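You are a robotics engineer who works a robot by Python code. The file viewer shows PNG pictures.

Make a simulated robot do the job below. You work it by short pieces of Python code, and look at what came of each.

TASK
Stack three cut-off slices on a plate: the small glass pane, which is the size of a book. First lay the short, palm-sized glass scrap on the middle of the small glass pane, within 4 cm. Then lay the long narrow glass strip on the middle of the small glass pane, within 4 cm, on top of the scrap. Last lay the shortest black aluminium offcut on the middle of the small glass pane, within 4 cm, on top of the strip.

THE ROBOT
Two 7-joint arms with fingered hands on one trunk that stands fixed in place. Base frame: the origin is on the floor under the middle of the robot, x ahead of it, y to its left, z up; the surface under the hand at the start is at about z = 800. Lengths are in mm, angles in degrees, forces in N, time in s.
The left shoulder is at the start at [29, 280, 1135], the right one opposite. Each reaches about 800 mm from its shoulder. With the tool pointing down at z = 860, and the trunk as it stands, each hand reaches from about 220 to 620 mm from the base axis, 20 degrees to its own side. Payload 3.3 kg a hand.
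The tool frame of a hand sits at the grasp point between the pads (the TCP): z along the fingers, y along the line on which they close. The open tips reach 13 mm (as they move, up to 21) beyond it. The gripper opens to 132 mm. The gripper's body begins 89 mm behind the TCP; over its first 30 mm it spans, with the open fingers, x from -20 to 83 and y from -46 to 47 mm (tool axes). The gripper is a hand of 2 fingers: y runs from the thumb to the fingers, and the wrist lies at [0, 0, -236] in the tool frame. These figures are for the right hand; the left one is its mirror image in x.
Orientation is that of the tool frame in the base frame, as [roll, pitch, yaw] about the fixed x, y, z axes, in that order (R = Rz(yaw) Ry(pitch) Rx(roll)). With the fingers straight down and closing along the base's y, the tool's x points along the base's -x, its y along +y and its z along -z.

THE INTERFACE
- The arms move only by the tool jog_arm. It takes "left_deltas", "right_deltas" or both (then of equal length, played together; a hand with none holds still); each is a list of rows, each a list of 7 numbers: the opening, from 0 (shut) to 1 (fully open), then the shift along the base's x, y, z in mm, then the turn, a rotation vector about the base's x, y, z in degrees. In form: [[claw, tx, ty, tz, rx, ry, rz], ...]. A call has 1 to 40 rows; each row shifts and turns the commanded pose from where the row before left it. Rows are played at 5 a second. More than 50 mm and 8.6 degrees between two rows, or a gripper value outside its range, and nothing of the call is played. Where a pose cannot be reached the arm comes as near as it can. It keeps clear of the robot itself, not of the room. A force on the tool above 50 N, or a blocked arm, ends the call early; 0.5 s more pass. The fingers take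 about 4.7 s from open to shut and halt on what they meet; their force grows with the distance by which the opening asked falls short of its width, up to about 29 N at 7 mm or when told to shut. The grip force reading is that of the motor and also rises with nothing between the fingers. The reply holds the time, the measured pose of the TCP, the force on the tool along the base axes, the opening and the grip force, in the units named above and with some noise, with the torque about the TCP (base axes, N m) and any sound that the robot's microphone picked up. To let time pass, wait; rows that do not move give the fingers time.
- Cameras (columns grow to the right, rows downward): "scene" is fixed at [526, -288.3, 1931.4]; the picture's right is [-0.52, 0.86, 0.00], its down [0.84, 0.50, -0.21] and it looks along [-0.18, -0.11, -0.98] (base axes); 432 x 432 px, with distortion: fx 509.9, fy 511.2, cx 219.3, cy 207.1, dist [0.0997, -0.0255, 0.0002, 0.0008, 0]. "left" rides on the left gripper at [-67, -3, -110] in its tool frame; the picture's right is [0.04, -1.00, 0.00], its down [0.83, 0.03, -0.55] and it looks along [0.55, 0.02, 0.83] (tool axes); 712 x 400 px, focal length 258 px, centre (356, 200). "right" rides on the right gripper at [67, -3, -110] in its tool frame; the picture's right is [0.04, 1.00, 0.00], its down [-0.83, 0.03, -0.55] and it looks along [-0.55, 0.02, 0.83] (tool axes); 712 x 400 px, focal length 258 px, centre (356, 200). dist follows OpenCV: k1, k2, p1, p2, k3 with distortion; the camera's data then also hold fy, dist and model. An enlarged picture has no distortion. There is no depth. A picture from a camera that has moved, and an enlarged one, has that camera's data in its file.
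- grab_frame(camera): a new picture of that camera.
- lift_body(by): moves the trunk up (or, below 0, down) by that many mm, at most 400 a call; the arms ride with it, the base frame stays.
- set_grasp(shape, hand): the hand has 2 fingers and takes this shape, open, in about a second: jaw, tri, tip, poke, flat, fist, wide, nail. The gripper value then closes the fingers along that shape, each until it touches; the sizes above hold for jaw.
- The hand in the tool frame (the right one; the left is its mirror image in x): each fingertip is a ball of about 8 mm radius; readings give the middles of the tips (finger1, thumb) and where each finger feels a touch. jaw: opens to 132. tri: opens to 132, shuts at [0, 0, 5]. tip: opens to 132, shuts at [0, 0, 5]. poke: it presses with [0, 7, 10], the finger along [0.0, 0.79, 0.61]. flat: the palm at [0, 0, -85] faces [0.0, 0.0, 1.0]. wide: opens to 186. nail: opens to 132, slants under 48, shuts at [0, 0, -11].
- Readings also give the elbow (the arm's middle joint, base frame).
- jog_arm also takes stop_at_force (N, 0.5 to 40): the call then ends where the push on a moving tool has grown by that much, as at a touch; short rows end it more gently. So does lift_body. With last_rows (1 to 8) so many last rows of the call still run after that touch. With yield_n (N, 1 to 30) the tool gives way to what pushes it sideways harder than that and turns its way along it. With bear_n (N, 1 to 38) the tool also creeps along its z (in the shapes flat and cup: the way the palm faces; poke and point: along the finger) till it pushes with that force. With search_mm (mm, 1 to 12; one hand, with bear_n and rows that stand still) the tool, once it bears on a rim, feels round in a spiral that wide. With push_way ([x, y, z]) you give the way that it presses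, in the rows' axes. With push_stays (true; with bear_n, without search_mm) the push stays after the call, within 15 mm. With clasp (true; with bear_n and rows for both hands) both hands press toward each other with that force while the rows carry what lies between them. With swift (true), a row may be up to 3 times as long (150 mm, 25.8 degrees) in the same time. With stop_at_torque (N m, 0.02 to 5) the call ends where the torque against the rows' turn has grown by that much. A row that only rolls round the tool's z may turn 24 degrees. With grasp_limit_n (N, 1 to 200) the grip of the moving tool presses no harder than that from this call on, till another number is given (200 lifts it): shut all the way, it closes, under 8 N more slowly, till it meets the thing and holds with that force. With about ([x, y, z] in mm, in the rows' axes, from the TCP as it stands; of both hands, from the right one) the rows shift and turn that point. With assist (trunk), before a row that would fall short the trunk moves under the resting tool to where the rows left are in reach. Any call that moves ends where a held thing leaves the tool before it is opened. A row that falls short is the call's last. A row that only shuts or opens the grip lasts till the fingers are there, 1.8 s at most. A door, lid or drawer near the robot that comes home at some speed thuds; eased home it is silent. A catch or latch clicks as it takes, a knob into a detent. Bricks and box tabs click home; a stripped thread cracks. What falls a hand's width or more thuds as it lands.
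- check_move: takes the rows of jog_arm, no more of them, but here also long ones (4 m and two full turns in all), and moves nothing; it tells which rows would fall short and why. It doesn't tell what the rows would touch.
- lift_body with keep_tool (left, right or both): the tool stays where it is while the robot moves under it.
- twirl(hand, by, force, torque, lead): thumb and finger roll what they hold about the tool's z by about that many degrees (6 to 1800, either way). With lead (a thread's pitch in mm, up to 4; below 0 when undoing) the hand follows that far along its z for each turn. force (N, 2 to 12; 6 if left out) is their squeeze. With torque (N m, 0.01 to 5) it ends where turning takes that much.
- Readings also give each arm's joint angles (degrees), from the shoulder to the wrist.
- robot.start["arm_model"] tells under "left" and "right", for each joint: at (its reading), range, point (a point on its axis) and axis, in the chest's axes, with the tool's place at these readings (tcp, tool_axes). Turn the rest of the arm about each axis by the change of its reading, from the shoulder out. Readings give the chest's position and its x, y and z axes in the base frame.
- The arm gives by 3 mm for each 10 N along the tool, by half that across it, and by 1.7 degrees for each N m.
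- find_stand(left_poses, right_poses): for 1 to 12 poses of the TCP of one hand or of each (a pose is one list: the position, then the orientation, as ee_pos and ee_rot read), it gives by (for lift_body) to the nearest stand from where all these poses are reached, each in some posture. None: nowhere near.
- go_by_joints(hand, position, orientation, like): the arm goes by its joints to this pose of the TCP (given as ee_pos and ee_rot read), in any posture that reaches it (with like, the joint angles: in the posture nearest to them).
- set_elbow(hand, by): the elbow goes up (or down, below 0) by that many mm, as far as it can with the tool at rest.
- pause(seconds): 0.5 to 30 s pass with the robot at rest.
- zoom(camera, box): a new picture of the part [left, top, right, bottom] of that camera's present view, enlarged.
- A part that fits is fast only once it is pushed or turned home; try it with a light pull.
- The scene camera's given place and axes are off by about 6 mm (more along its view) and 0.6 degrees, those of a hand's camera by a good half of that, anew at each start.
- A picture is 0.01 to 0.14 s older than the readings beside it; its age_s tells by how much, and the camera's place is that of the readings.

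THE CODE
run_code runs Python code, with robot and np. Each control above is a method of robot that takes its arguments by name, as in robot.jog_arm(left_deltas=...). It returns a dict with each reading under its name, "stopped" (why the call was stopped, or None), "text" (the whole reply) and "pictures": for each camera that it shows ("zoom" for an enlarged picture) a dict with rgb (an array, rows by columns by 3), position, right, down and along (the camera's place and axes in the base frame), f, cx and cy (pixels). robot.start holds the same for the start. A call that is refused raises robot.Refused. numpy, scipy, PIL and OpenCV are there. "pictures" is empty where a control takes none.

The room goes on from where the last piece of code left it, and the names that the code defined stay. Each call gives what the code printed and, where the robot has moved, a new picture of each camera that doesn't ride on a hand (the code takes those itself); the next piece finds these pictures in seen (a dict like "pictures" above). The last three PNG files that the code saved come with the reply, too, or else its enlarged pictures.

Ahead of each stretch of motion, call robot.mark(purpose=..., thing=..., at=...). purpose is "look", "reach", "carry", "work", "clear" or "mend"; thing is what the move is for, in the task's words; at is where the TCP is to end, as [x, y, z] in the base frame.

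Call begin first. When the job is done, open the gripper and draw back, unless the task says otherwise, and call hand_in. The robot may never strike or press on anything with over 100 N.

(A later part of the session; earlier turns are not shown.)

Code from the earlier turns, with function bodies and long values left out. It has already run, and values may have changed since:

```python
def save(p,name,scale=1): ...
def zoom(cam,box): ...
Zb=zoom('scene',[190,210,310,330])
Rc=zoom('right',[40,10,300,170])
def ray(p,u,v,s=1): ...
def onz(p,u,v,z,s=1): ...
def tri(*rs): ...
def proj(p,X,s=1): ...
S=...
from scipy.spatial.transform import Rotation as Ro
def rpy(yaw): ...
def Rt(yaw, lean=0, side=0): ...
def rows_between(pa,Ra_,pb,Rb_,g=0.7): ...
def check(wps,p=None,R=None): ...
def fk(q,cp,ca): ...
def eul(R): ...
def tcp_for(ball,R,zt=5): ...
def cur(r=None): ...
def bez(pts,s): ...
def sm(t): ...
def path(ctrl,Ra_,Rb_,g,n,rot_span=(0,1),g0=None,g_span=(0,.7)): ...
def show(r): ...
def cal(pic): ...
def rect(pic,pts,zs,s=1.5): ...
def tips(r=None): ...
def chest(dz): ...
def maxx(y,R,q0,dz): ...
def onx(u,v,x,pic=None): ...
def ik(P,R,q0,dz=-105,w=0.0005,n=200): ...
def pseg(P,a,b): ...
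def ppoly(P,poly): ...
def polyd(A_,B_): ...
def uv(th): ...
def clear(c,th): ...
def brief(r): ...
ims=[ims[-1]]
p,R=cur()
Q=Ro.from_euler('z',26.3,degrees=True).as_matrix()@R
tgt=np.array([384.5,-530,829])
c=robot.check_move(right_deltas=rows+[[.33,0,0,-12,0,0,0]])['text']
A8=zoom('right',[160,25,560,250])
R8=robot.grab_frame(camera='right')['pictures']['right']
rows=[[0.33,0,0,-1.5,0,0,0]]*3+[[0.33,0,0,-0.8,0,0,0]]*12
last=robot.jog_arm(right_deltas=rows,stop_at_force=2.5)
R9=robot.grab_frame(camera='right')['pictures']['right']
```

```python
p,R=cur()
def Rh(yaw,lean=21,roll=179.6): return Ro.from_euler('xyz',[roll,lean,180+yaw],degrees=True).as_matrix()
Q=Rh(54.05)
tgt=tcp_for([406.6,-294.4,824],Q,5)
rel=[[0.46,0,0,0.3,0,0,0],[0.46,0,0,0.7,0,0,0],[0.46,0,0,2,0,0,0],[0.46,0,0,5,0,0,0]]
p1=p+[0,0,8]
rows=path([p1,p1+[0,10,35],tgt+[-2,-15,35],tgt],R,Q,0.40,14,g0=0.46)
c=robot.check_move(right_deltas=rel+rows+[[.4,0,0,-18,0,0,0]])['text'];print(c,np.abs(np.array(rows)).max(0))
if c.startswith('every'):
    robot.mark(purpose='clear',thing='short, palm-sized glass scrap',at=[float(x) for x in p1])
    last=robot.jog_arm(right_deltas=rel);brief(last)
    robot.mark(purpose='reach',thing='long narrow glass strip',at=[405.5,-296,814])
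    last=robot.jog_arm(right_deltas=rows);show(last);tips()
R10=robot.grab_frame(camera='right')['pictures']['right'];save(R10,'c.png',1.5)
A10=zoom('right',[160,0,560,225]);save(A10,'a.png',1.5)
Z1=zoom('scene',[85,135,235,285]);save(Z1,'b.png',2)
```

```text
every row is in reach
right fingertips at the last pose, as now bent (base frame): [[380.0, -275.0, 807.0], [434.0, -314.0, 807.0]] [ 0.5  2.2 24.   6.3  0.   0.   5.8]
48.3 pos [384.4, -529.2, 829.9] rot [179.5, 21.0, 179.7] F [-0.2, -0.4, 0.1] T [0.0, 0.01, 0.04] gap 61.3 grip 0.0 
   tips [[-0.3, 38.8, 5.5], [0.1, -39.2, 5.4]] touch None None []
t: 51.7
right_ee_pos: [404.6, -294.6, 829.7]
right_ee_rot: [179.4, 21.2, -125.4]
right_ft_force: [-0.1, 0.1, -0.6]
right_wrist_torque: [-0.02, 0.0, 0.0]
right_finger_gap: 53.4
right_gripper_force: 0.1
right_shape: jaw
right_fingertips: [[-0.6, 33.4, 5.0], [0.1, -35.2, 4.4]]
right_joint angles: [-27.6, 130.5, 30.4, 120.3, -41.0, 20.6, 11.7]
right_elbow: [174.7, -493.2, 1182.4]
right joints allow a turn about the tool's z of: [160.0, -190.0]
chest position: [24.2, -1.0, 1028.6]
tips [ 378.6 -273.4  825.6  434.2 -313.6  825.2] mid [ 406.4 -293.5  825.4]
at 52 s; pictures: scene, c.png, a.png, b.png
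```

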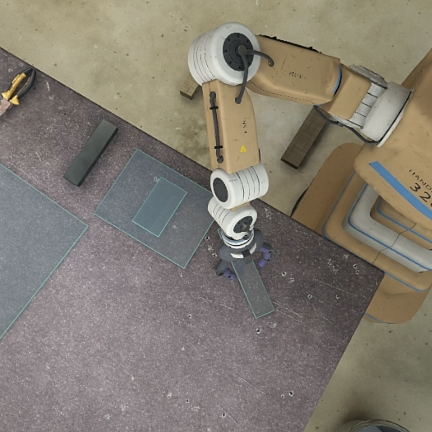

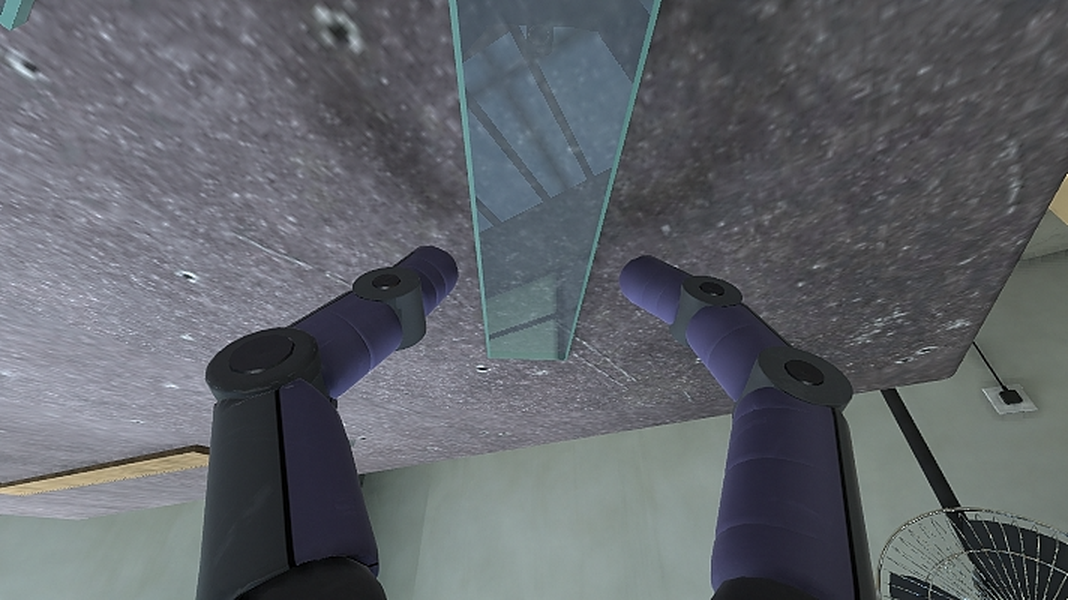

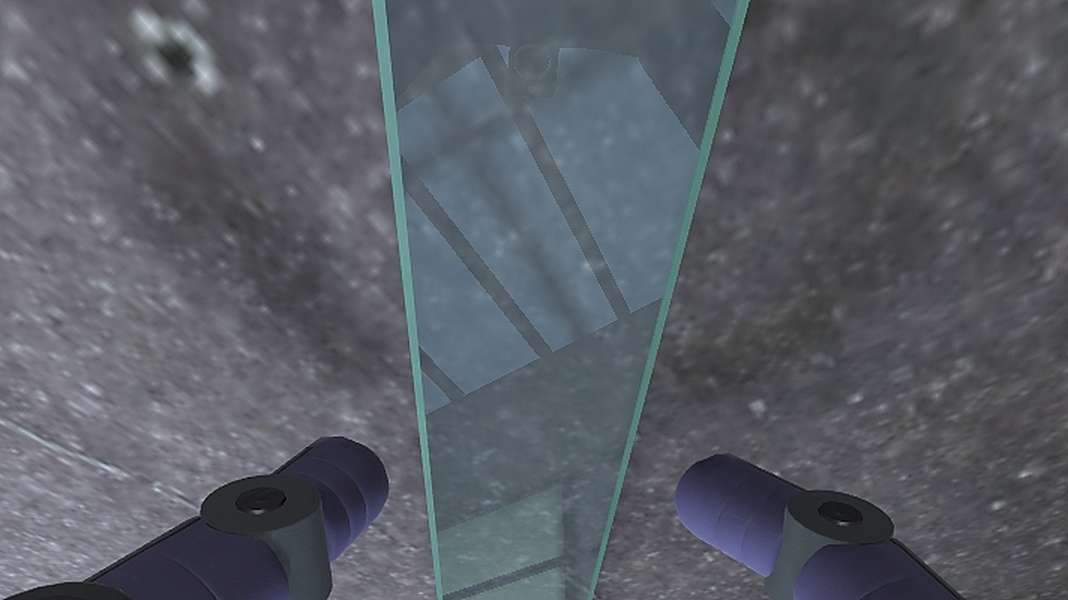

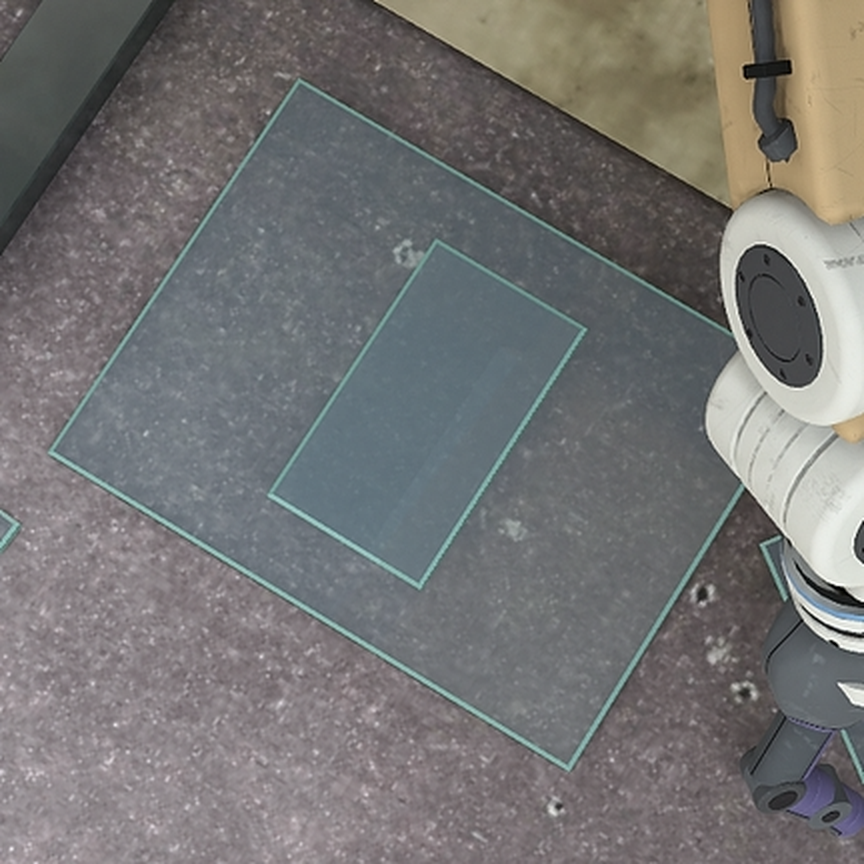

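```python
P=np.array([onz(Z1,*t,809,2) for t in [(435,238),(587,329),(420,589),(267,495)]]);print('scrap in scene',P.mean(0),'pane 387.1 -527.9')
for h,s in [(onz(cal(A10),178,52,800.7,1.5),onz(Zb,176,327,800.7,2)),(onz(cal(A10),757,406,800.7,1.5),onz(Zb,546,378,800.7,2)),(onz(cal(R10),487,358,804.9,1.5),onz(Zb,473,782,804.9,2)),(onz(cal(R10),569,361,804.9,1.5),onz(Zb,609,721,804.9,2))]:
    print(h,s,h-s)
E=[onz(cal(A10),*t,804.9,1.5) for t in [(372,0),(436,598),(750,0),(598,598)]]
u,v=uv(54.1)
for e in E: print(e,(e[:2]-[406.4,-293.5])@u,(e[:2]-[406.4,-293.5])@v)
```

```text
scrap in scene [ 386.8 -529.1  809. ] pane 387.1 -527.9
[ 413.  -370.   800.7] [ 416.1 -367.3  800.7] [-3.1 -2.7  0. ]
[ 368.6 -264.7  800.7] [ 370.9 -261.8  800.7] [-2.2 -2.8  0. ]
[ 485.7 -223.7  804.9] [ 487.4 -220.3  804.9] [-1.6 -3.4 -0. ]
[ 447.9 -195.3  804.9] [ 450.8 -194.3  804.9] [-2.9 -0.9 -0. ]
[ 386.  -360.8  804.9] -66.50080900026431 -22.918315281625162
[ 471.1 -243.6  804.9] 78.30422594105445 -23.139797842298506
[ 347.7 -336.   804.9] -68.82831539554283 22.670523897744665
[ 431.1 -218.2  804.9] 75.4404122387781 24.152241185548906
at 52 s; pictures: none, as the robot has not moved
```

```python
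g=0.36
rows=[[g,-0.15,-0.2,d,0,0,-0.08] for d in (-3,-4,-3,-2)]+[[g,0,0,0,0,0,0]]*7
last=robot.jog_arm(right_deltas=rows,bear_n=6,push_way=[0,0,-1]);brief(last);tips()
A=zoom('right',[160,35,560,260]);save({'rgb':(A['rgb']/255.)**0.7*255},'a.png',1.5)
if last['right_ft_force'][2]>4 and last.get('right_touch') and all(t is not None for t in last['right_touch']):
    last=robot.jog_arm(right_deltas=[[0.13,0,0,0,0,0,0]]*5,grasp_limit_n=5);brief(last)
    last=robot.jog_arm(right_deltas=[[0.13,0,0,0,0,0,0]]*4,grasp_limit_n=9);brief(last)
    A=zoom('right',[160,35,560,260]);save({'rgb':(A['rgb']/255.)**0.7*255},'b.png',1.5)
```

```text
54.1 pos [404.9, -295.1, 813.3] rot [179.5, 21.0, -125.9] F [-0.31, -0.1, 7.35] T [0.02, 0.06, 0.01] gap 49.2 grip 0.1 
   tips [[-0.3, 31.5, 5.5], [-0.1, -33.1, 5.0]] touch [[4.8, 32.8, 13.7], [5.1, -37.5, 14.2]] None []
tips [ 380.6 -274.9  808.5  432.8 -312.9  808.4] mid [ 406.7 -293.9  808.5]
touch [array([ 378.4, -275.5,  799.1]), array([ 435.4, -316.7,  797.9])]
55.7 pos [404.2, -294.1, 815.7] rot [179.6, 21.1, -125.8] F [-0.9, 0.26, 6.71] T [-0.02, 0.02, -0.01] gap 31.6 grip 5.0 
   tips [[-0.2, 22.4, 4.9], [-0.2, -21.9, 3.4]] touch [[1.5, 22.4, 12.5], [3.0, -21.8, 11.3]] None []
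56.6 pos [404.2, -294.1, 815.6] rot [179.5, 20.9, -125.8] F [-1.92, 0.47, 8.19] T [0.05, 0.02, -0.05] gap 31.7 grip 9.1 
   tips [[-0.2, 22.4, 4.9], [-0.2, -22.0, 2.9]] touch [[0.4, 21.7, 12.0], [2.4, -23.4, 12.1]] None []
at 57 s; pictures: scene, a.png, b.png
```

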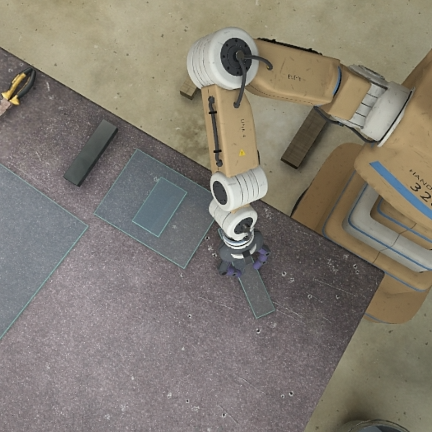

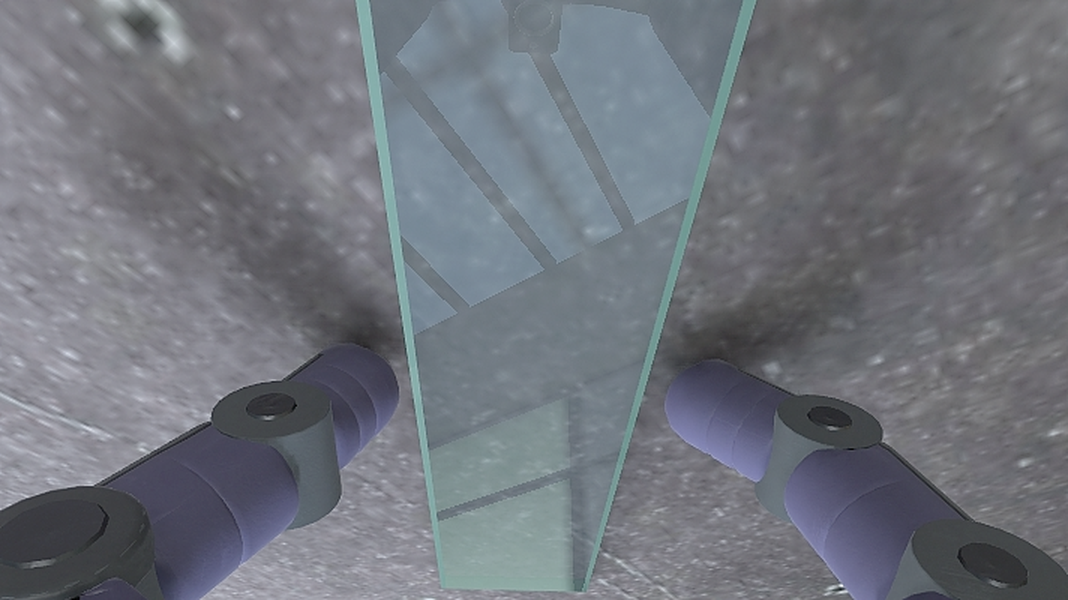

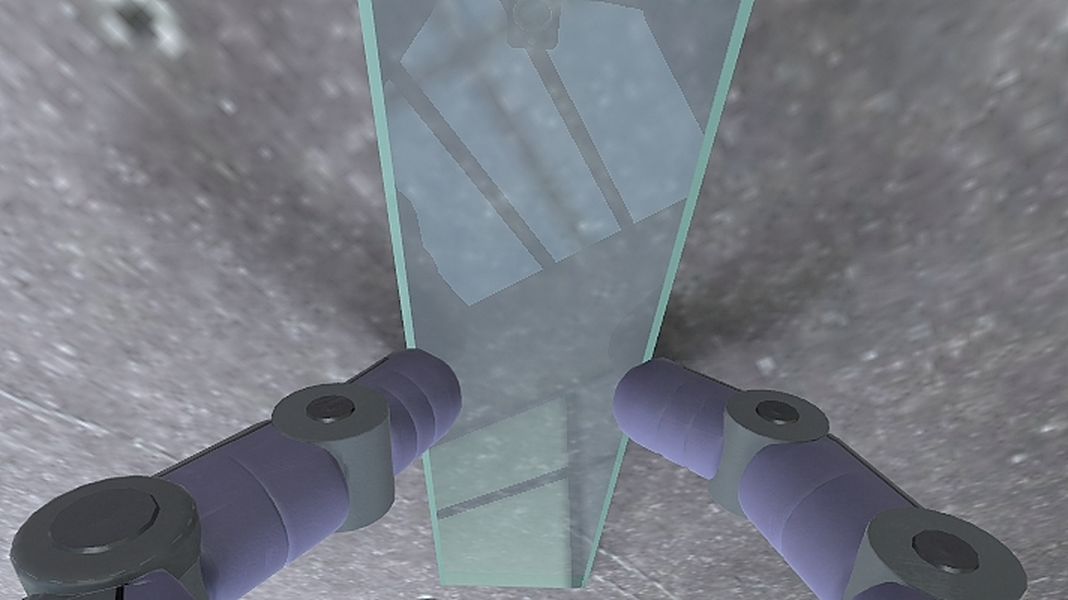

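```python
robot.mark(purpose='carry',thing='long narrow glass strip',at=[384.5,-530,825])
ds=[0.5]*4+[0.4]*9+[0.5,0.7,1,1.3,1.6,2]
last=robot.jog_arm(right_deltas=[[0.13,0,0,d,0,0,0] for d in ds]);brief(last)
A=zoom('right',[160,35,560,260]);save({'rgb':(A['rgb']/255.)**0.7*255},'b.png',1.5)
Z=zoom('scene',[190,210,310,330]);save(Z,'a.png',2)
```

```text
59.9 pos [404.6, -295.1, 819.7] rot [179.5, 20.9, -126.0] F [0.0, 0.1, -0.3] T [-0.01, 0.01, -0.01] gap 26.4 grip 6.1 
   tips [[0.1, 15.9, 2.6], [-0.4, -19.2, 3.6]] touch None stopped in row 16 (right hand): the held thing left the tool; the commanded pose is now the measured one []
at 60 s; pictures: scene, b.png, a.png
```

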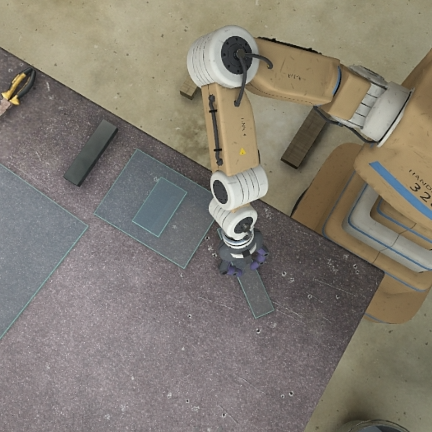

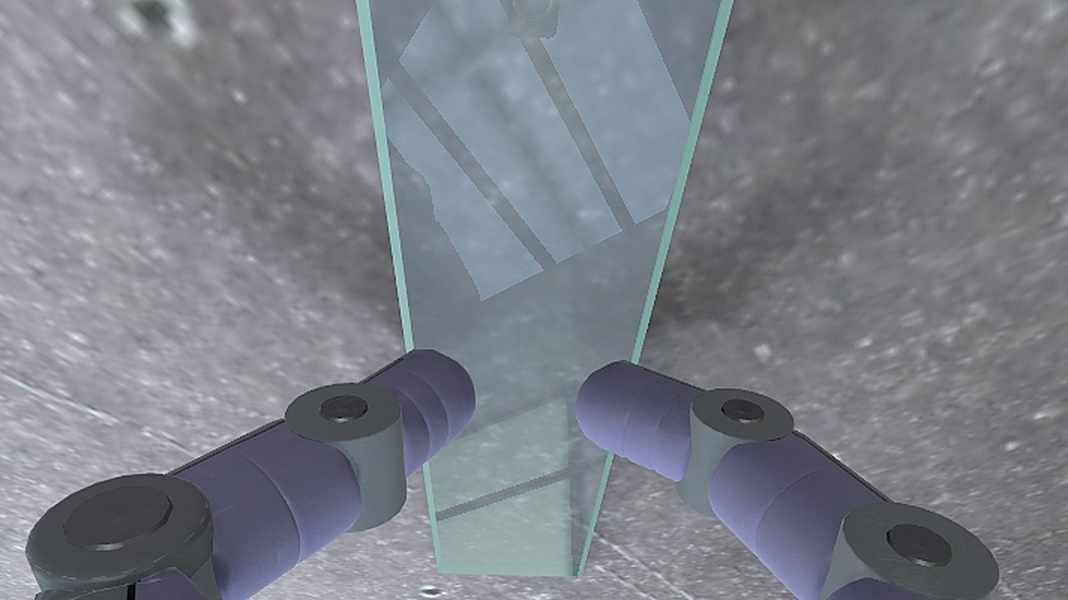

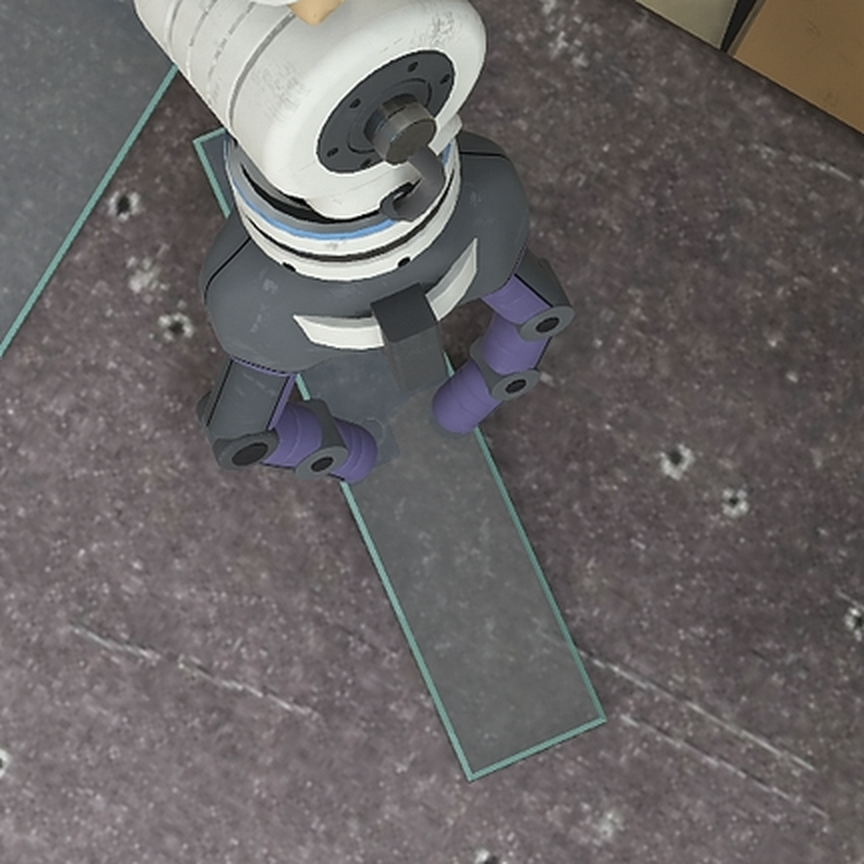

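```python
robot.mark(purpose='mend',thing='long narrow glass strip',at=[404.5,-296.5,814])
g=0.36
rows=[[g,0,-0.3,0,0,0,0]]*4+[[g,0,0,-2,0,0,0]]
last=robot.jog_arm(right_deltas=rows);brief(last)
last=robot.jog_arm(right_deltas=[[g,0,0,0,0,0,0]]*6,bear_n=7,push_way=[0,0,-1]);brief(last);tips()
if last['right_ft_force'][2]>4 and last.get('right_touch') and all(t is not None for t in last['right_touch']):
    last=robot.jog_arm(right_deltas=[[0.13,0,0,0,0,0,0]]*5,grasp_limit_n=5);brief(last)
    last=robot.jog_arm(right_deltas=[[0.13,0,0,0,0,0,0]]*5,grasp_limit_n=18);brief(last)
    A=zoom('right',[160,35,560,260]);save({'rgb':(A['rgb']/255.)**0.7*255},'b.png',1.5)
```

```text
62.3 pos [402.8, -296.7, 818.2] rot [179.5, 20.9, -126.0] F [-1.0, -0.2, 0.1] T [0.01, -0.03, -0.01] gap 47.3 grip 0.0 
   tips [[0.0, 31.5, 5.4], [-0.9, -31.8, 6.0]] touch None None []
64.0 pos [402.8, -296.6, 814.3] rot [179.7, 21.0, -125.9] F [0.02, -0.55, 5.57] T [-0.03, -0.12, -0.01] gap 46.2 grip 0.2 
   tips [[0.0, 31.5, 5.4], [-0.9, -31.8, 6.0]] touch [[5.1, 30.3, 14.8], [4.8, -34.8, 13.9]] None []
tips [ 378.4 -276.6  809.4  430.3 -312.8  808.9] mid [ 404.3 -294.7  809.1]
touch [array([ 378.5, -278.4,  798.8]), array([ 431.3, -316.5,  799.4])]
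65.6 pos [405.1, -297.0, 815.6] rot [179.7, 21.0, -125.8] F [0.65, -0.49, 8.41] T [0.02, -0.05, 0.04] gap 32.5 grip 4.8 
   tips [[-0.1, 23.0, 4.8], [-0.3, -21.4, 4.5]] touch [[2.2, 21.2, 10.7], [2.6, -22.1, 10.7]] None []
66.7 pos [405.2, -297.0, 815.6] rot [179.7, 21.0, -125.8] F [-0.05, 0.26, 9.0] T [0.0, -0.04, 0.03] gap 31.7 grip 18.6 
   tips [[-0.1, 23.0, 4.8], [0.3, -20.4, 4.5]] touch [[0.5, 22.7, 13.4], [0.4, -23.2, 12.1]] None []
at 67 s; pictures: scene, b.png
```

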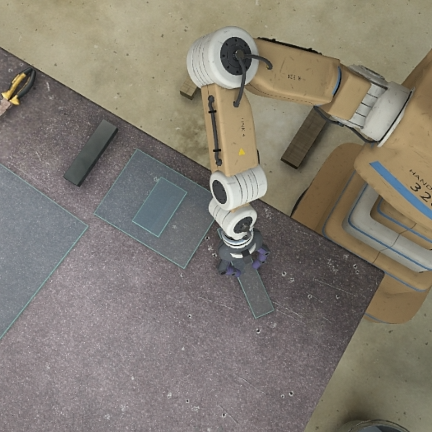

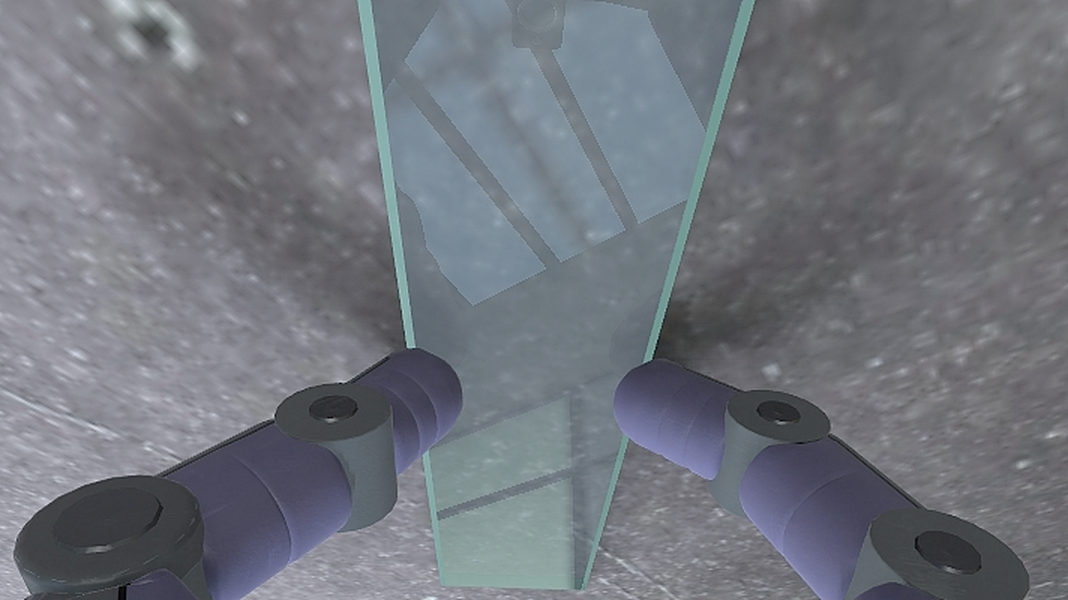

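```python
robot.mark(purpose='carry',thing='long narrow glass strip',at=[384.5,-530,825])
ims=[A]
for ds in ([0.6]*6,[0.5]*3,[0.5]*3,[0.7,1,1.3],[1.5]*3):
    last=robot.jog_arm(right_deltas=[[0.13,0,0,d,0,0,0] for d in ds]);brief(last)
    ims.append(zoom('right',[160,35,560,260]))
    if last['stopped'] or last['right_finger_gap']<29: break
save({'rgb':(ims[-1]['rgb']/255.)**0.7*255},'a.png',1.5)
save({'rgb':(np.hstack([i['rgb'][:,230:510] for i in ims])/255.)**0.7*255},'b.png',1)
Z=zoom('scene',[190,210,310,330]);save(Z,'c.png',2)
```

```text
68.4 pos [405.1, -297.2, 815.8] rot [179.6, 20.9, -125.9] F [0.6, 1.0, 1.2] T [-0.06, -0.12, 0.0] gap 31.0 grip 17.7 
   tips [[-0.4, 22.7, 4.6], [0.3, -20.4, 4.5]] touch [[1.1, 22.0, 13.2], [0.6, -23.0, 12.6]] None []
69.1 pos [404.2, -296.4, 817.3] rot [179.5, 20.9, -126.0] F [-0.5, -0.2, 0.4] T [-0.05, -0.02, 0.02] gap 30.8 grip 8.1 
   tips [[-0.4, 22.7, 4.6], [0.3, -20.4, 4.5]] touch [[0.6, 22.0, 13.2], [0.8, -23.2, 12.7]] None []
70.1 pos [403.3, -297.2, 819.2] rot [179.5, 20.9, -126.0] F [-0.1, 0.7, -0.3] T [-0.01, -0.01, 0.0] gap 29.9 grip 8.1 
   tips [[0.2, 21.8, 5.4], [0.5, -22.3, 4.3]] touch [[1.3, 20.5, 13.8], [2.6, -23.7, 12.8]] None []
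71.0 pos [401.7, -297.3, 820.4] rot [179.6, 20.9, -125.8] F [0.8, 0.4, -1.2] T [-0.03, 0.0, -0.01] gap 29.9 grip 7.9 
   tips [[0.2, 21.8, 5.4], [0.5, -22.3, 4.3]] touch [[0.4, 20.6, 14.2], [1.8, -24.4, 13.1]] None []
72.1 pos [403.7, -296.0, 824.8] rot [179.6, 20.8, -126.0] F [0.6, 0.1, -1.4] T [0.0, 0.0, -0.01] gap 30.1 grip 16.2 
   tips [[0.2, 21.8, 5.4], [0.5, -22.3, 4.3]] touch [[0.6, 20.9, 14.1], [2.0, -23.5, 12.8]] None []
at 72 s; pictures: scene, a.png, b.png, c.png
```

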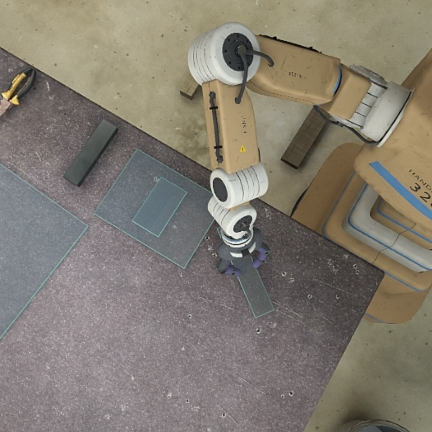

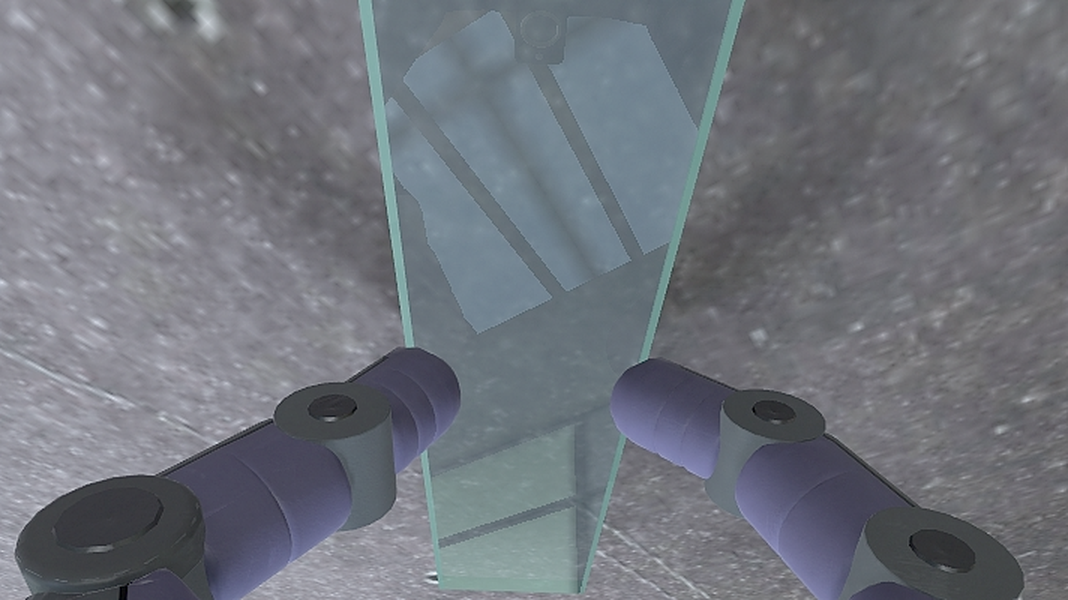

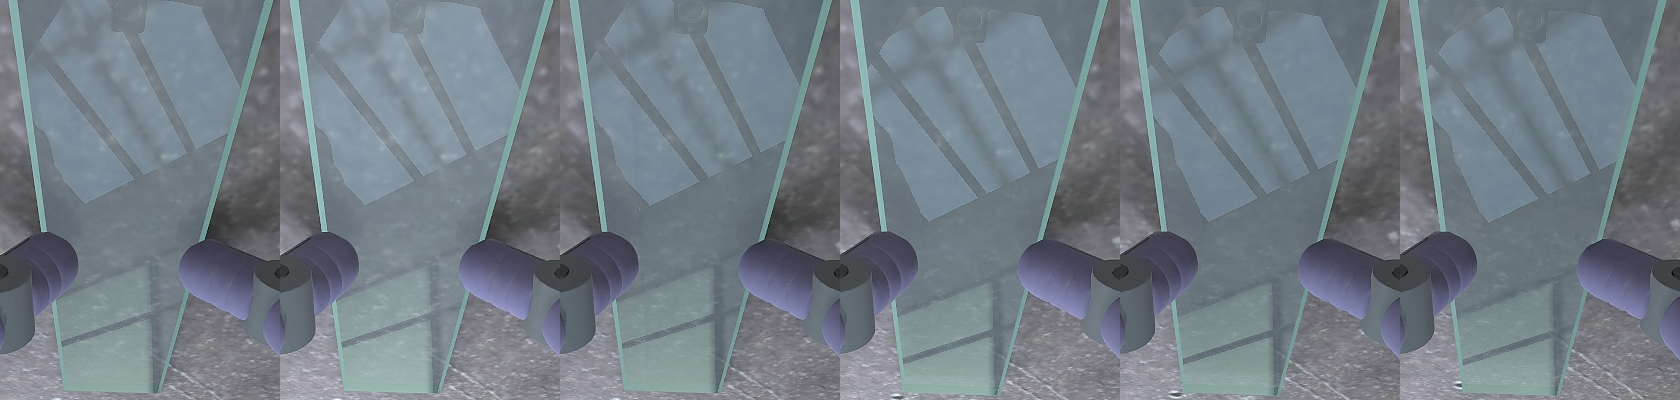

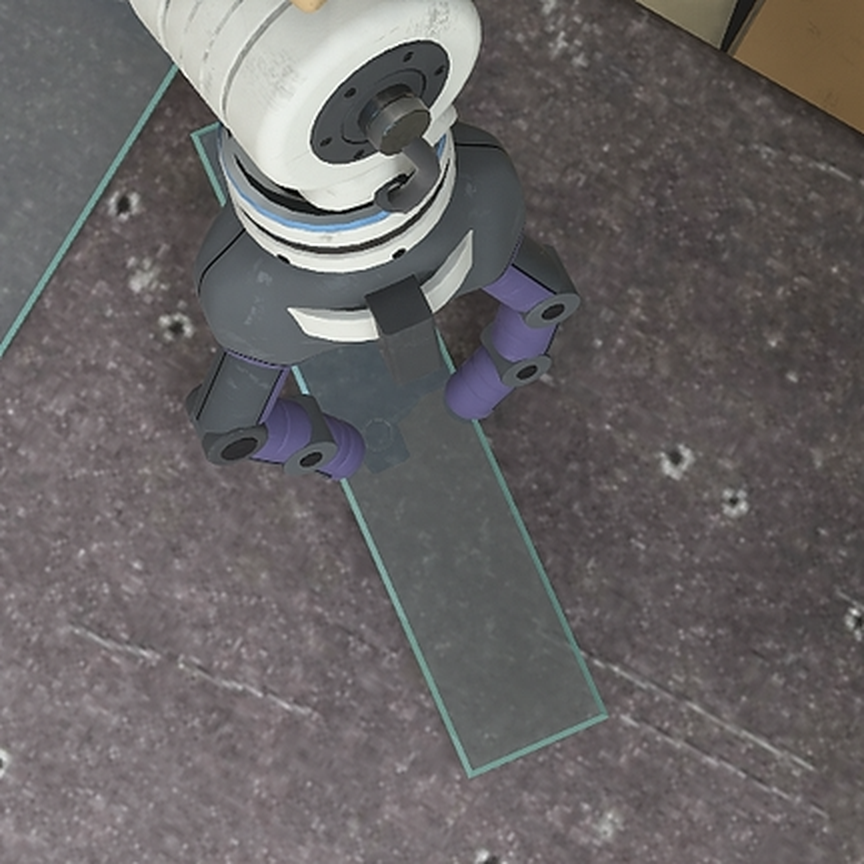

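```python
p,R=cur()
Q=Ro.from_euler('z',-54.2,degrees=True).as_matrix()@R
tgt=np.array([384.3,-529,834])
rows=path([p,p+[-1,-10,22],[393,-420,838],tgt+[1,12,6],tgt],R,Q,0.13,22,rot_span=(0.1,1))
print((np.cumsum(np.array(rows)[:,1:4],0)+p)[::2])
c=robot.check_move(right_deltas=rows+[[.13,0,0,-12,0,0,0]])['text'];print(c)
if c.startswith('every'):
    last=robot.jog_arm(right_deltas=rows);show(last)
R8=robot.grab_frame(camera='right')['pictures']['right'];save(R8,'c.png',1.5)
Z2=zoom('scene',[85,135,235,285]);save(Z2,'b.png',2)
```

```text
[[ 403.5 -298.3  827.8]
 [ 402.4 -310.2  833.3]
 [ 400.8 -329.6  836.8]
 [ 398.7 -354.   838.7]
 [ 396.4 -381.7  839.5]
 [ 393.9 -411.   839.6]
 [ 391.5 -440.3  839.3]
 [ 389.3 -468.   838.7]
 [ 387.3 -492.5  837.8]
 [ 385.7 -512.2  836.7]
 [ 384.6 -525.4  835.1]]
every row is in reach
right fingertips at the last pose, as now bent (base frame): [[386.0, -507.0, 819.0], [386.0, -551.0, 819.0]]
t: 76.9
right_ee_pos: [383.8, -528.7, 834.1]
right_ee_rot: [179.4, 20.7, 179.7]
right_ft_force: [0.7, 0.2, -1.2]
right_wrist_torque: [-0.01, 0.02, 0.0]
right_finger_gap: 30.0
right_gripper_force: 17.4
right_shape: jaw
right_fingertips: [[0.2, 21.8, 5.4], [0.5, -22.3, 4.3]]
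right_touch: [[1.2, 21.3, 14.4], [1.6, -24.6, 12.4]]
right_joint angles: [4.5, 107.2, 5.8, 108.1, -68.7, 10.2, 24.5]
right_elbow: [71.5, -555.7, 1115.4]
right joints allow a turn about the tool's z of: [150.0, -210.0]
chest position: [24.9, -2.4, 1029.2]
at 77 s; pictures: scene, c.png, b.png
```

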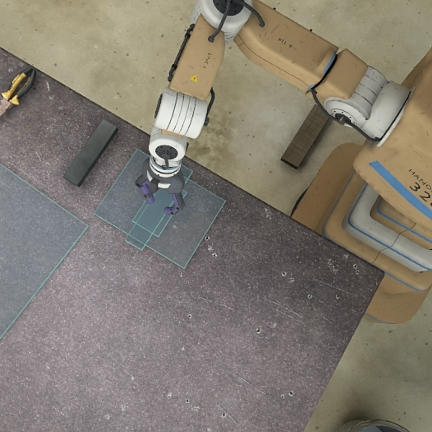

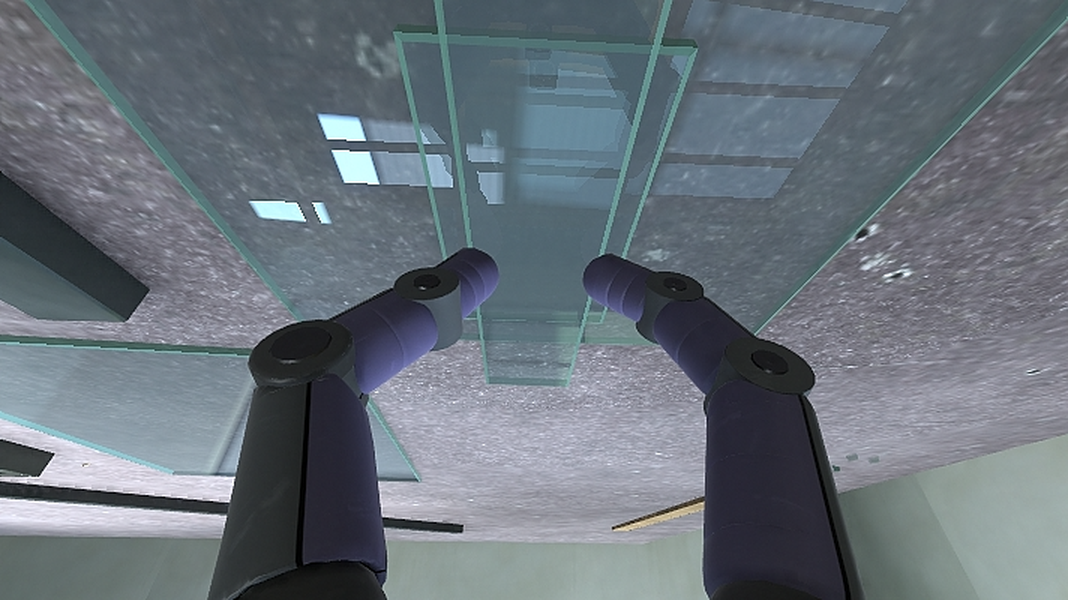

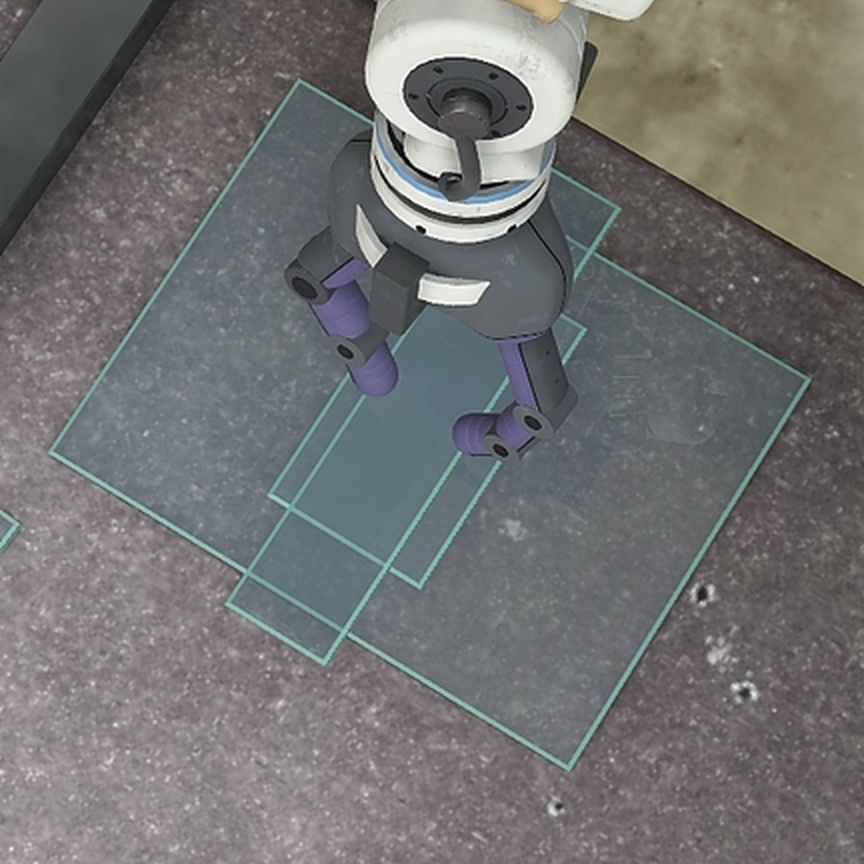

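```python
rows=[[0.13,0,0,-1.6,0,0,0]]*3+[[0.13,0,0,-0.8,0,0,0]]*12
last=robot.jog_arm(right_deltas=rows,stop_at_force=2.5);brief(last);tips()
R9=robot.grab_frame(camera='right')['pictures']['right'];save(R9,'c.png',1.5)
rect(Rc,S['off'][3],(820,821))
```

```text
79.4 pos [384.3, -529.0, 826.1] rot [179.5, 20.7, 179.7] F [0.1, -0.5, -0.5] T [0.02, 0.02, 0.0] gap 30.1 grip 17.3 
   tips [[0.2, 21.8, 5.4], [0.5, -22.3, 4.3]] touch [[1.2, 21.6, 13.3], [2.0, -23.7, 13.3]] stopped in row 10 (right hand): the force on the tool changed by as much as was asked; the commanded pose now lies on the row's line, as far along as the tool got []
tips [ 386.1 -507.2  821.2  385.3 -551.3  821.7] mid [ 385.7 -529.2  821.4]
touch [array([ 387.9, -507.3,  813.4]), array([ 387.1, -552.6,  812.8])]
820 [ 359.  -728.3  820. ] [ 39.  160.   37.4 158.9] [-0.  -0.6 89.9 88.2]
821 [ 358.7 -727.5  821. ] [ 38.9 159.6  37.3 158.5] [-0.  -0.6 89.9 88.2]
at 79 s; pictures: scene, c.png
```

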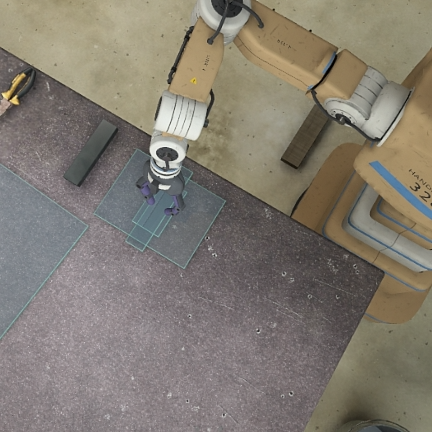

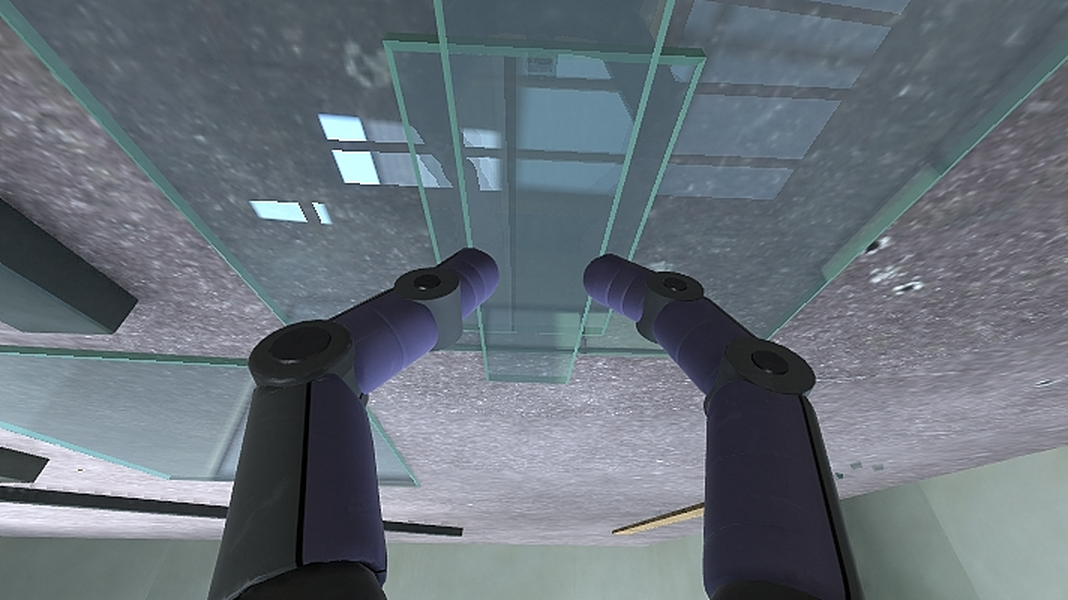

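```python
p,R=cur()
Q=Rh(0,12,179.8)
tgt=tcp_for([359,-729,840],Q,5)
rel=[[0.33,0,0,0.2,0,0,0],[0.33,0,0,0.5,0,0,0],[0.33,0,0,1.5,0,0,0],[0.36,0,0,5,0,0,0]]
p1=p+[0,0,7.2]
rows=path([p1,p1+[0,-10,35],tgt+[2,20,28],tgt],R,Q,0.46,12)
c=robot.check_move(right_deltas=rel+rows+[[.4,0,0,-29,0,0,0],[.4,0,0,45,0,0,0],[.4,26,199,0,0,0,0],[.4,0,0,-32,0,0,0]])['text'];print(c,np.abs(np.array(rows)).max(0))
if c.startswith('every'):
    robot.mark(purpose='clear',thing='long narrow glass strip',at=[float(x) for x in p1])
    last=robot.jog_arm(right_deltas=rel);brief(last)
    robot.mark(purpose='reach',thing='shortest black aluminium offcut',at=[358,-729,818])
    last=robot.jog_arm(right_deltas=rows);show(last);tips()
R10=robot.grab_frame(camera='right')['pictures']['right'];save(R10,'c.png',1.5)
Z3=zoom('scene',[45,105,135,195]);save(Z3,'a.png',2)
Z1=zoom('scene',[85,135,235,285]);save(Z1,'b.png',2)
```

```text
every row is in reach
right fingertips at the last pose, as now bent (base frame): [[385.0, -508.0, 825.0], [385.0, -552.0, 826.0]] [ 0.5  3.3 24.1  7.4  0.   1.1  0. ]
81.2 pos [384.9, -528.5, 835.4] rot [179.5, 20.7, 179.7] F [0.2, -0.2, 0.1] T [-0.03, -0.02, 0.01] gap 46.5 grip 0.2 
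   tips [[-0.2, 31.0, 5.0], [0.3, -31.6, 4.7]] touch None None []
t: 84.1
right_ee_pos: [358.1, -731.1, 843.7]
right_ee_rot: [179.9, 12.3, 180.0]
right_ft_force: [-0.4, 0.2, -0.1]
right_wrist_torque: [0.03, 0.02, 0.0]
right_finger_gap: 60.2
right_gripper_force: 0.1
right_shape: jaw
right_fingertips: [[0.2, 37.7, 5.3], [-0.1, -39.3, 4.9]]
right_joint angles: [-36.9, 123.6, -4.8, 40.7, -52.0, 59.1, -10.6]
right_elbow: [170.1, -524.3, 1128.2]
right joints allow a turn about the tool's z of: [200.0, -260.0]
chest position: [25.1, -2.7, 1029.2]
tips [ 359.  -693.4  838.5  359.3 -770.4  838.9] mid [ 359.1 -731.9  838.7]
at 84 s; pictures: scene, c.png, a.png, b.png
```

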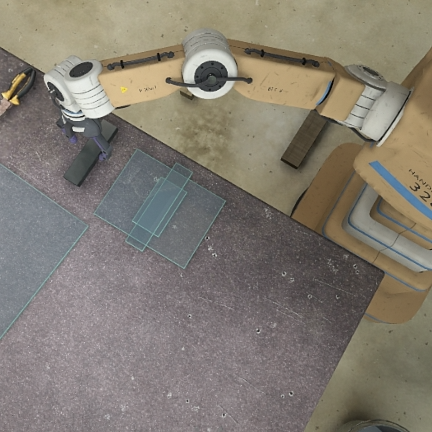

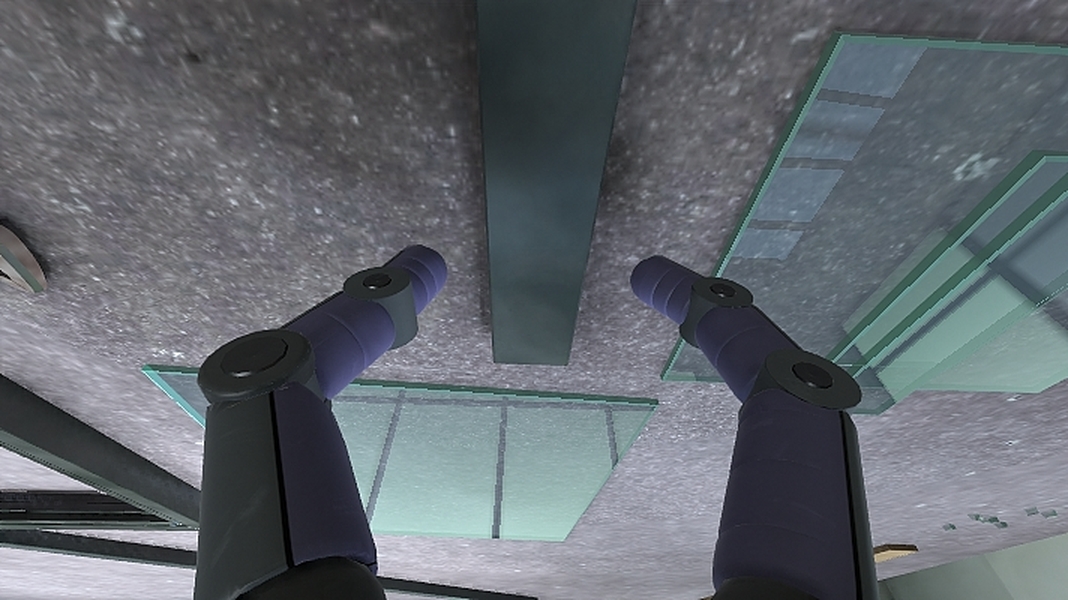

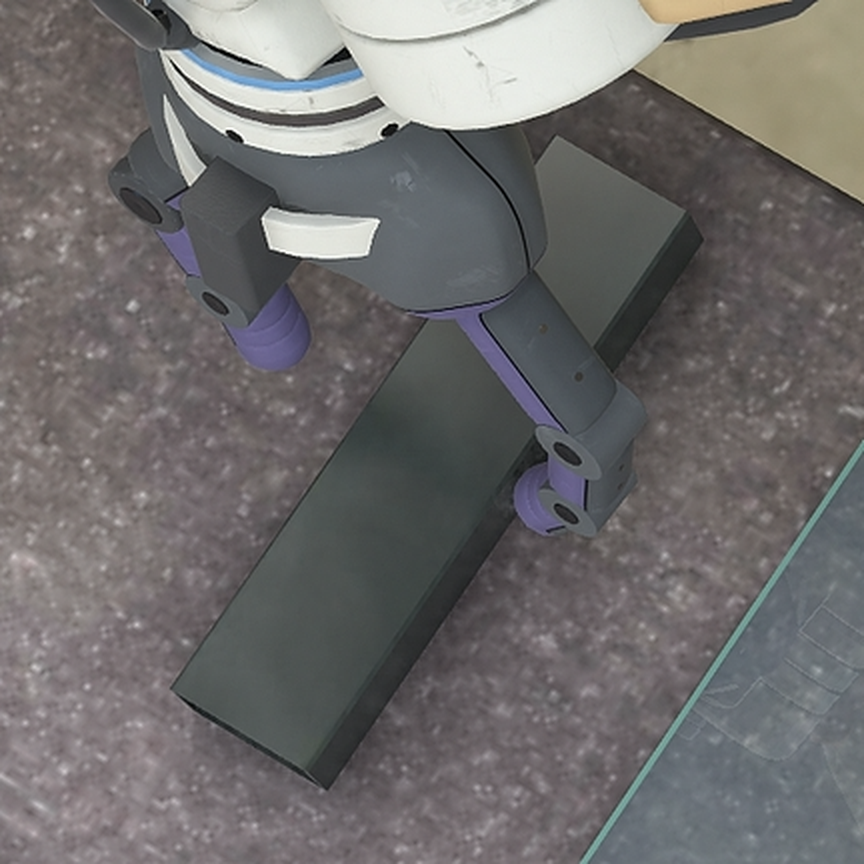

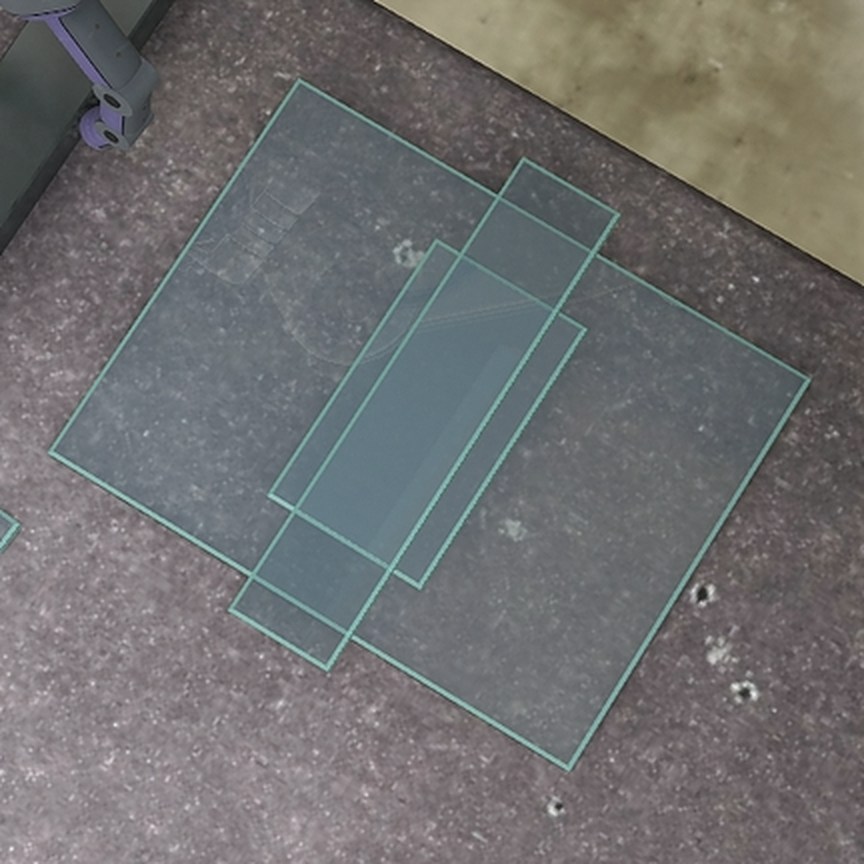

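```python
P=np.array([onz(Z1,*t,813,2) for t in [(524,156),(620,213),(329,671),(228,610)]]);print('strip in scene',P.mean(0))
E=np.array([onz(cal(R10),*t,820.3,1.5) for t in [(476,0),(636,0),(569,365),(493,362)]]);print(E)
cx=(E[2,0]+E[3,0])/2-80;cy=E[:,1].mean();print(cx,cy)
p,R=cur();mid=np.mean([p+R@np.array(t) for t in last['right_fingertips']],0)
if abs(cx-359)<5 and abs(cy+730)<5:
    d=np.array([(cx+359)/2,cy,813])-mid;print(d)
    rows=path([p,p+d],R,R,0.38,6,g0=0.46,g_span=(0.3,1))
    last=robot.jog_arm(right_deltas=rows,stop_at_force=5);brief(last);tips()
    if not last['stopped']:
        last=robot.jog_arm(right_deltas=[[0,0,0,0,0,0,0]]*2,grasp_limit_n=16);brief(last);tips()
R11=robot.grab_frame(camera='right')['pictures']['right'];save(R11,'c.png',1.5)
```

```text
strip in scene [ 386.4 -528.8  813. ]
[[ 291.7 -748.5  820.3]
 [ 290.  -710.6  820.3]
 [ 440.1 -710.2  820.3]
 [ 439.4 -749.2  820.3]]
359.7811041032855 -729.6134732473336
[  0.3   2.3 -25.7]
85.8 pos [359.1, -728.4, 819.4] rot [179.9, 12.3, 180.0] F [-0.5, 0.4, -0.3] T [0.04, 0.01, 0.0] gap 49.2 grip 0.1 
   tips [[0.6, 33.1, 5.3], [0.2, -34.2, 5.1]] touch None None []
tips [ 359.6 -695.3  814.2  360.  -762.6  814.3] mid [ 359.8 -728.9  814.2]
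87.8 pos [358.6, -727.2, 818.8] rot [179.9, 12.3, 180.0] F [-0.04, -0.07, 0.03] T [0.04, 0.0, 0.0] gap 34.2 grip 16.4 
   tips [[0.3, 25.3, 4.4], [0.0, -25.9, 3.5]] touch [[0.1, 20.0, 5.2], [0.1, -19.3, 4.0]] None []
tips [ 359.2 -701.9  814.5  359.4 -753.1  815.3] mid [ 359.3 -727.5  814.9]
touch [array([ 359.6, -707.2,  813.7]), array([ 359.4, -746.5,  814.8])]
at 88 s; pictures: scene, c.png
```

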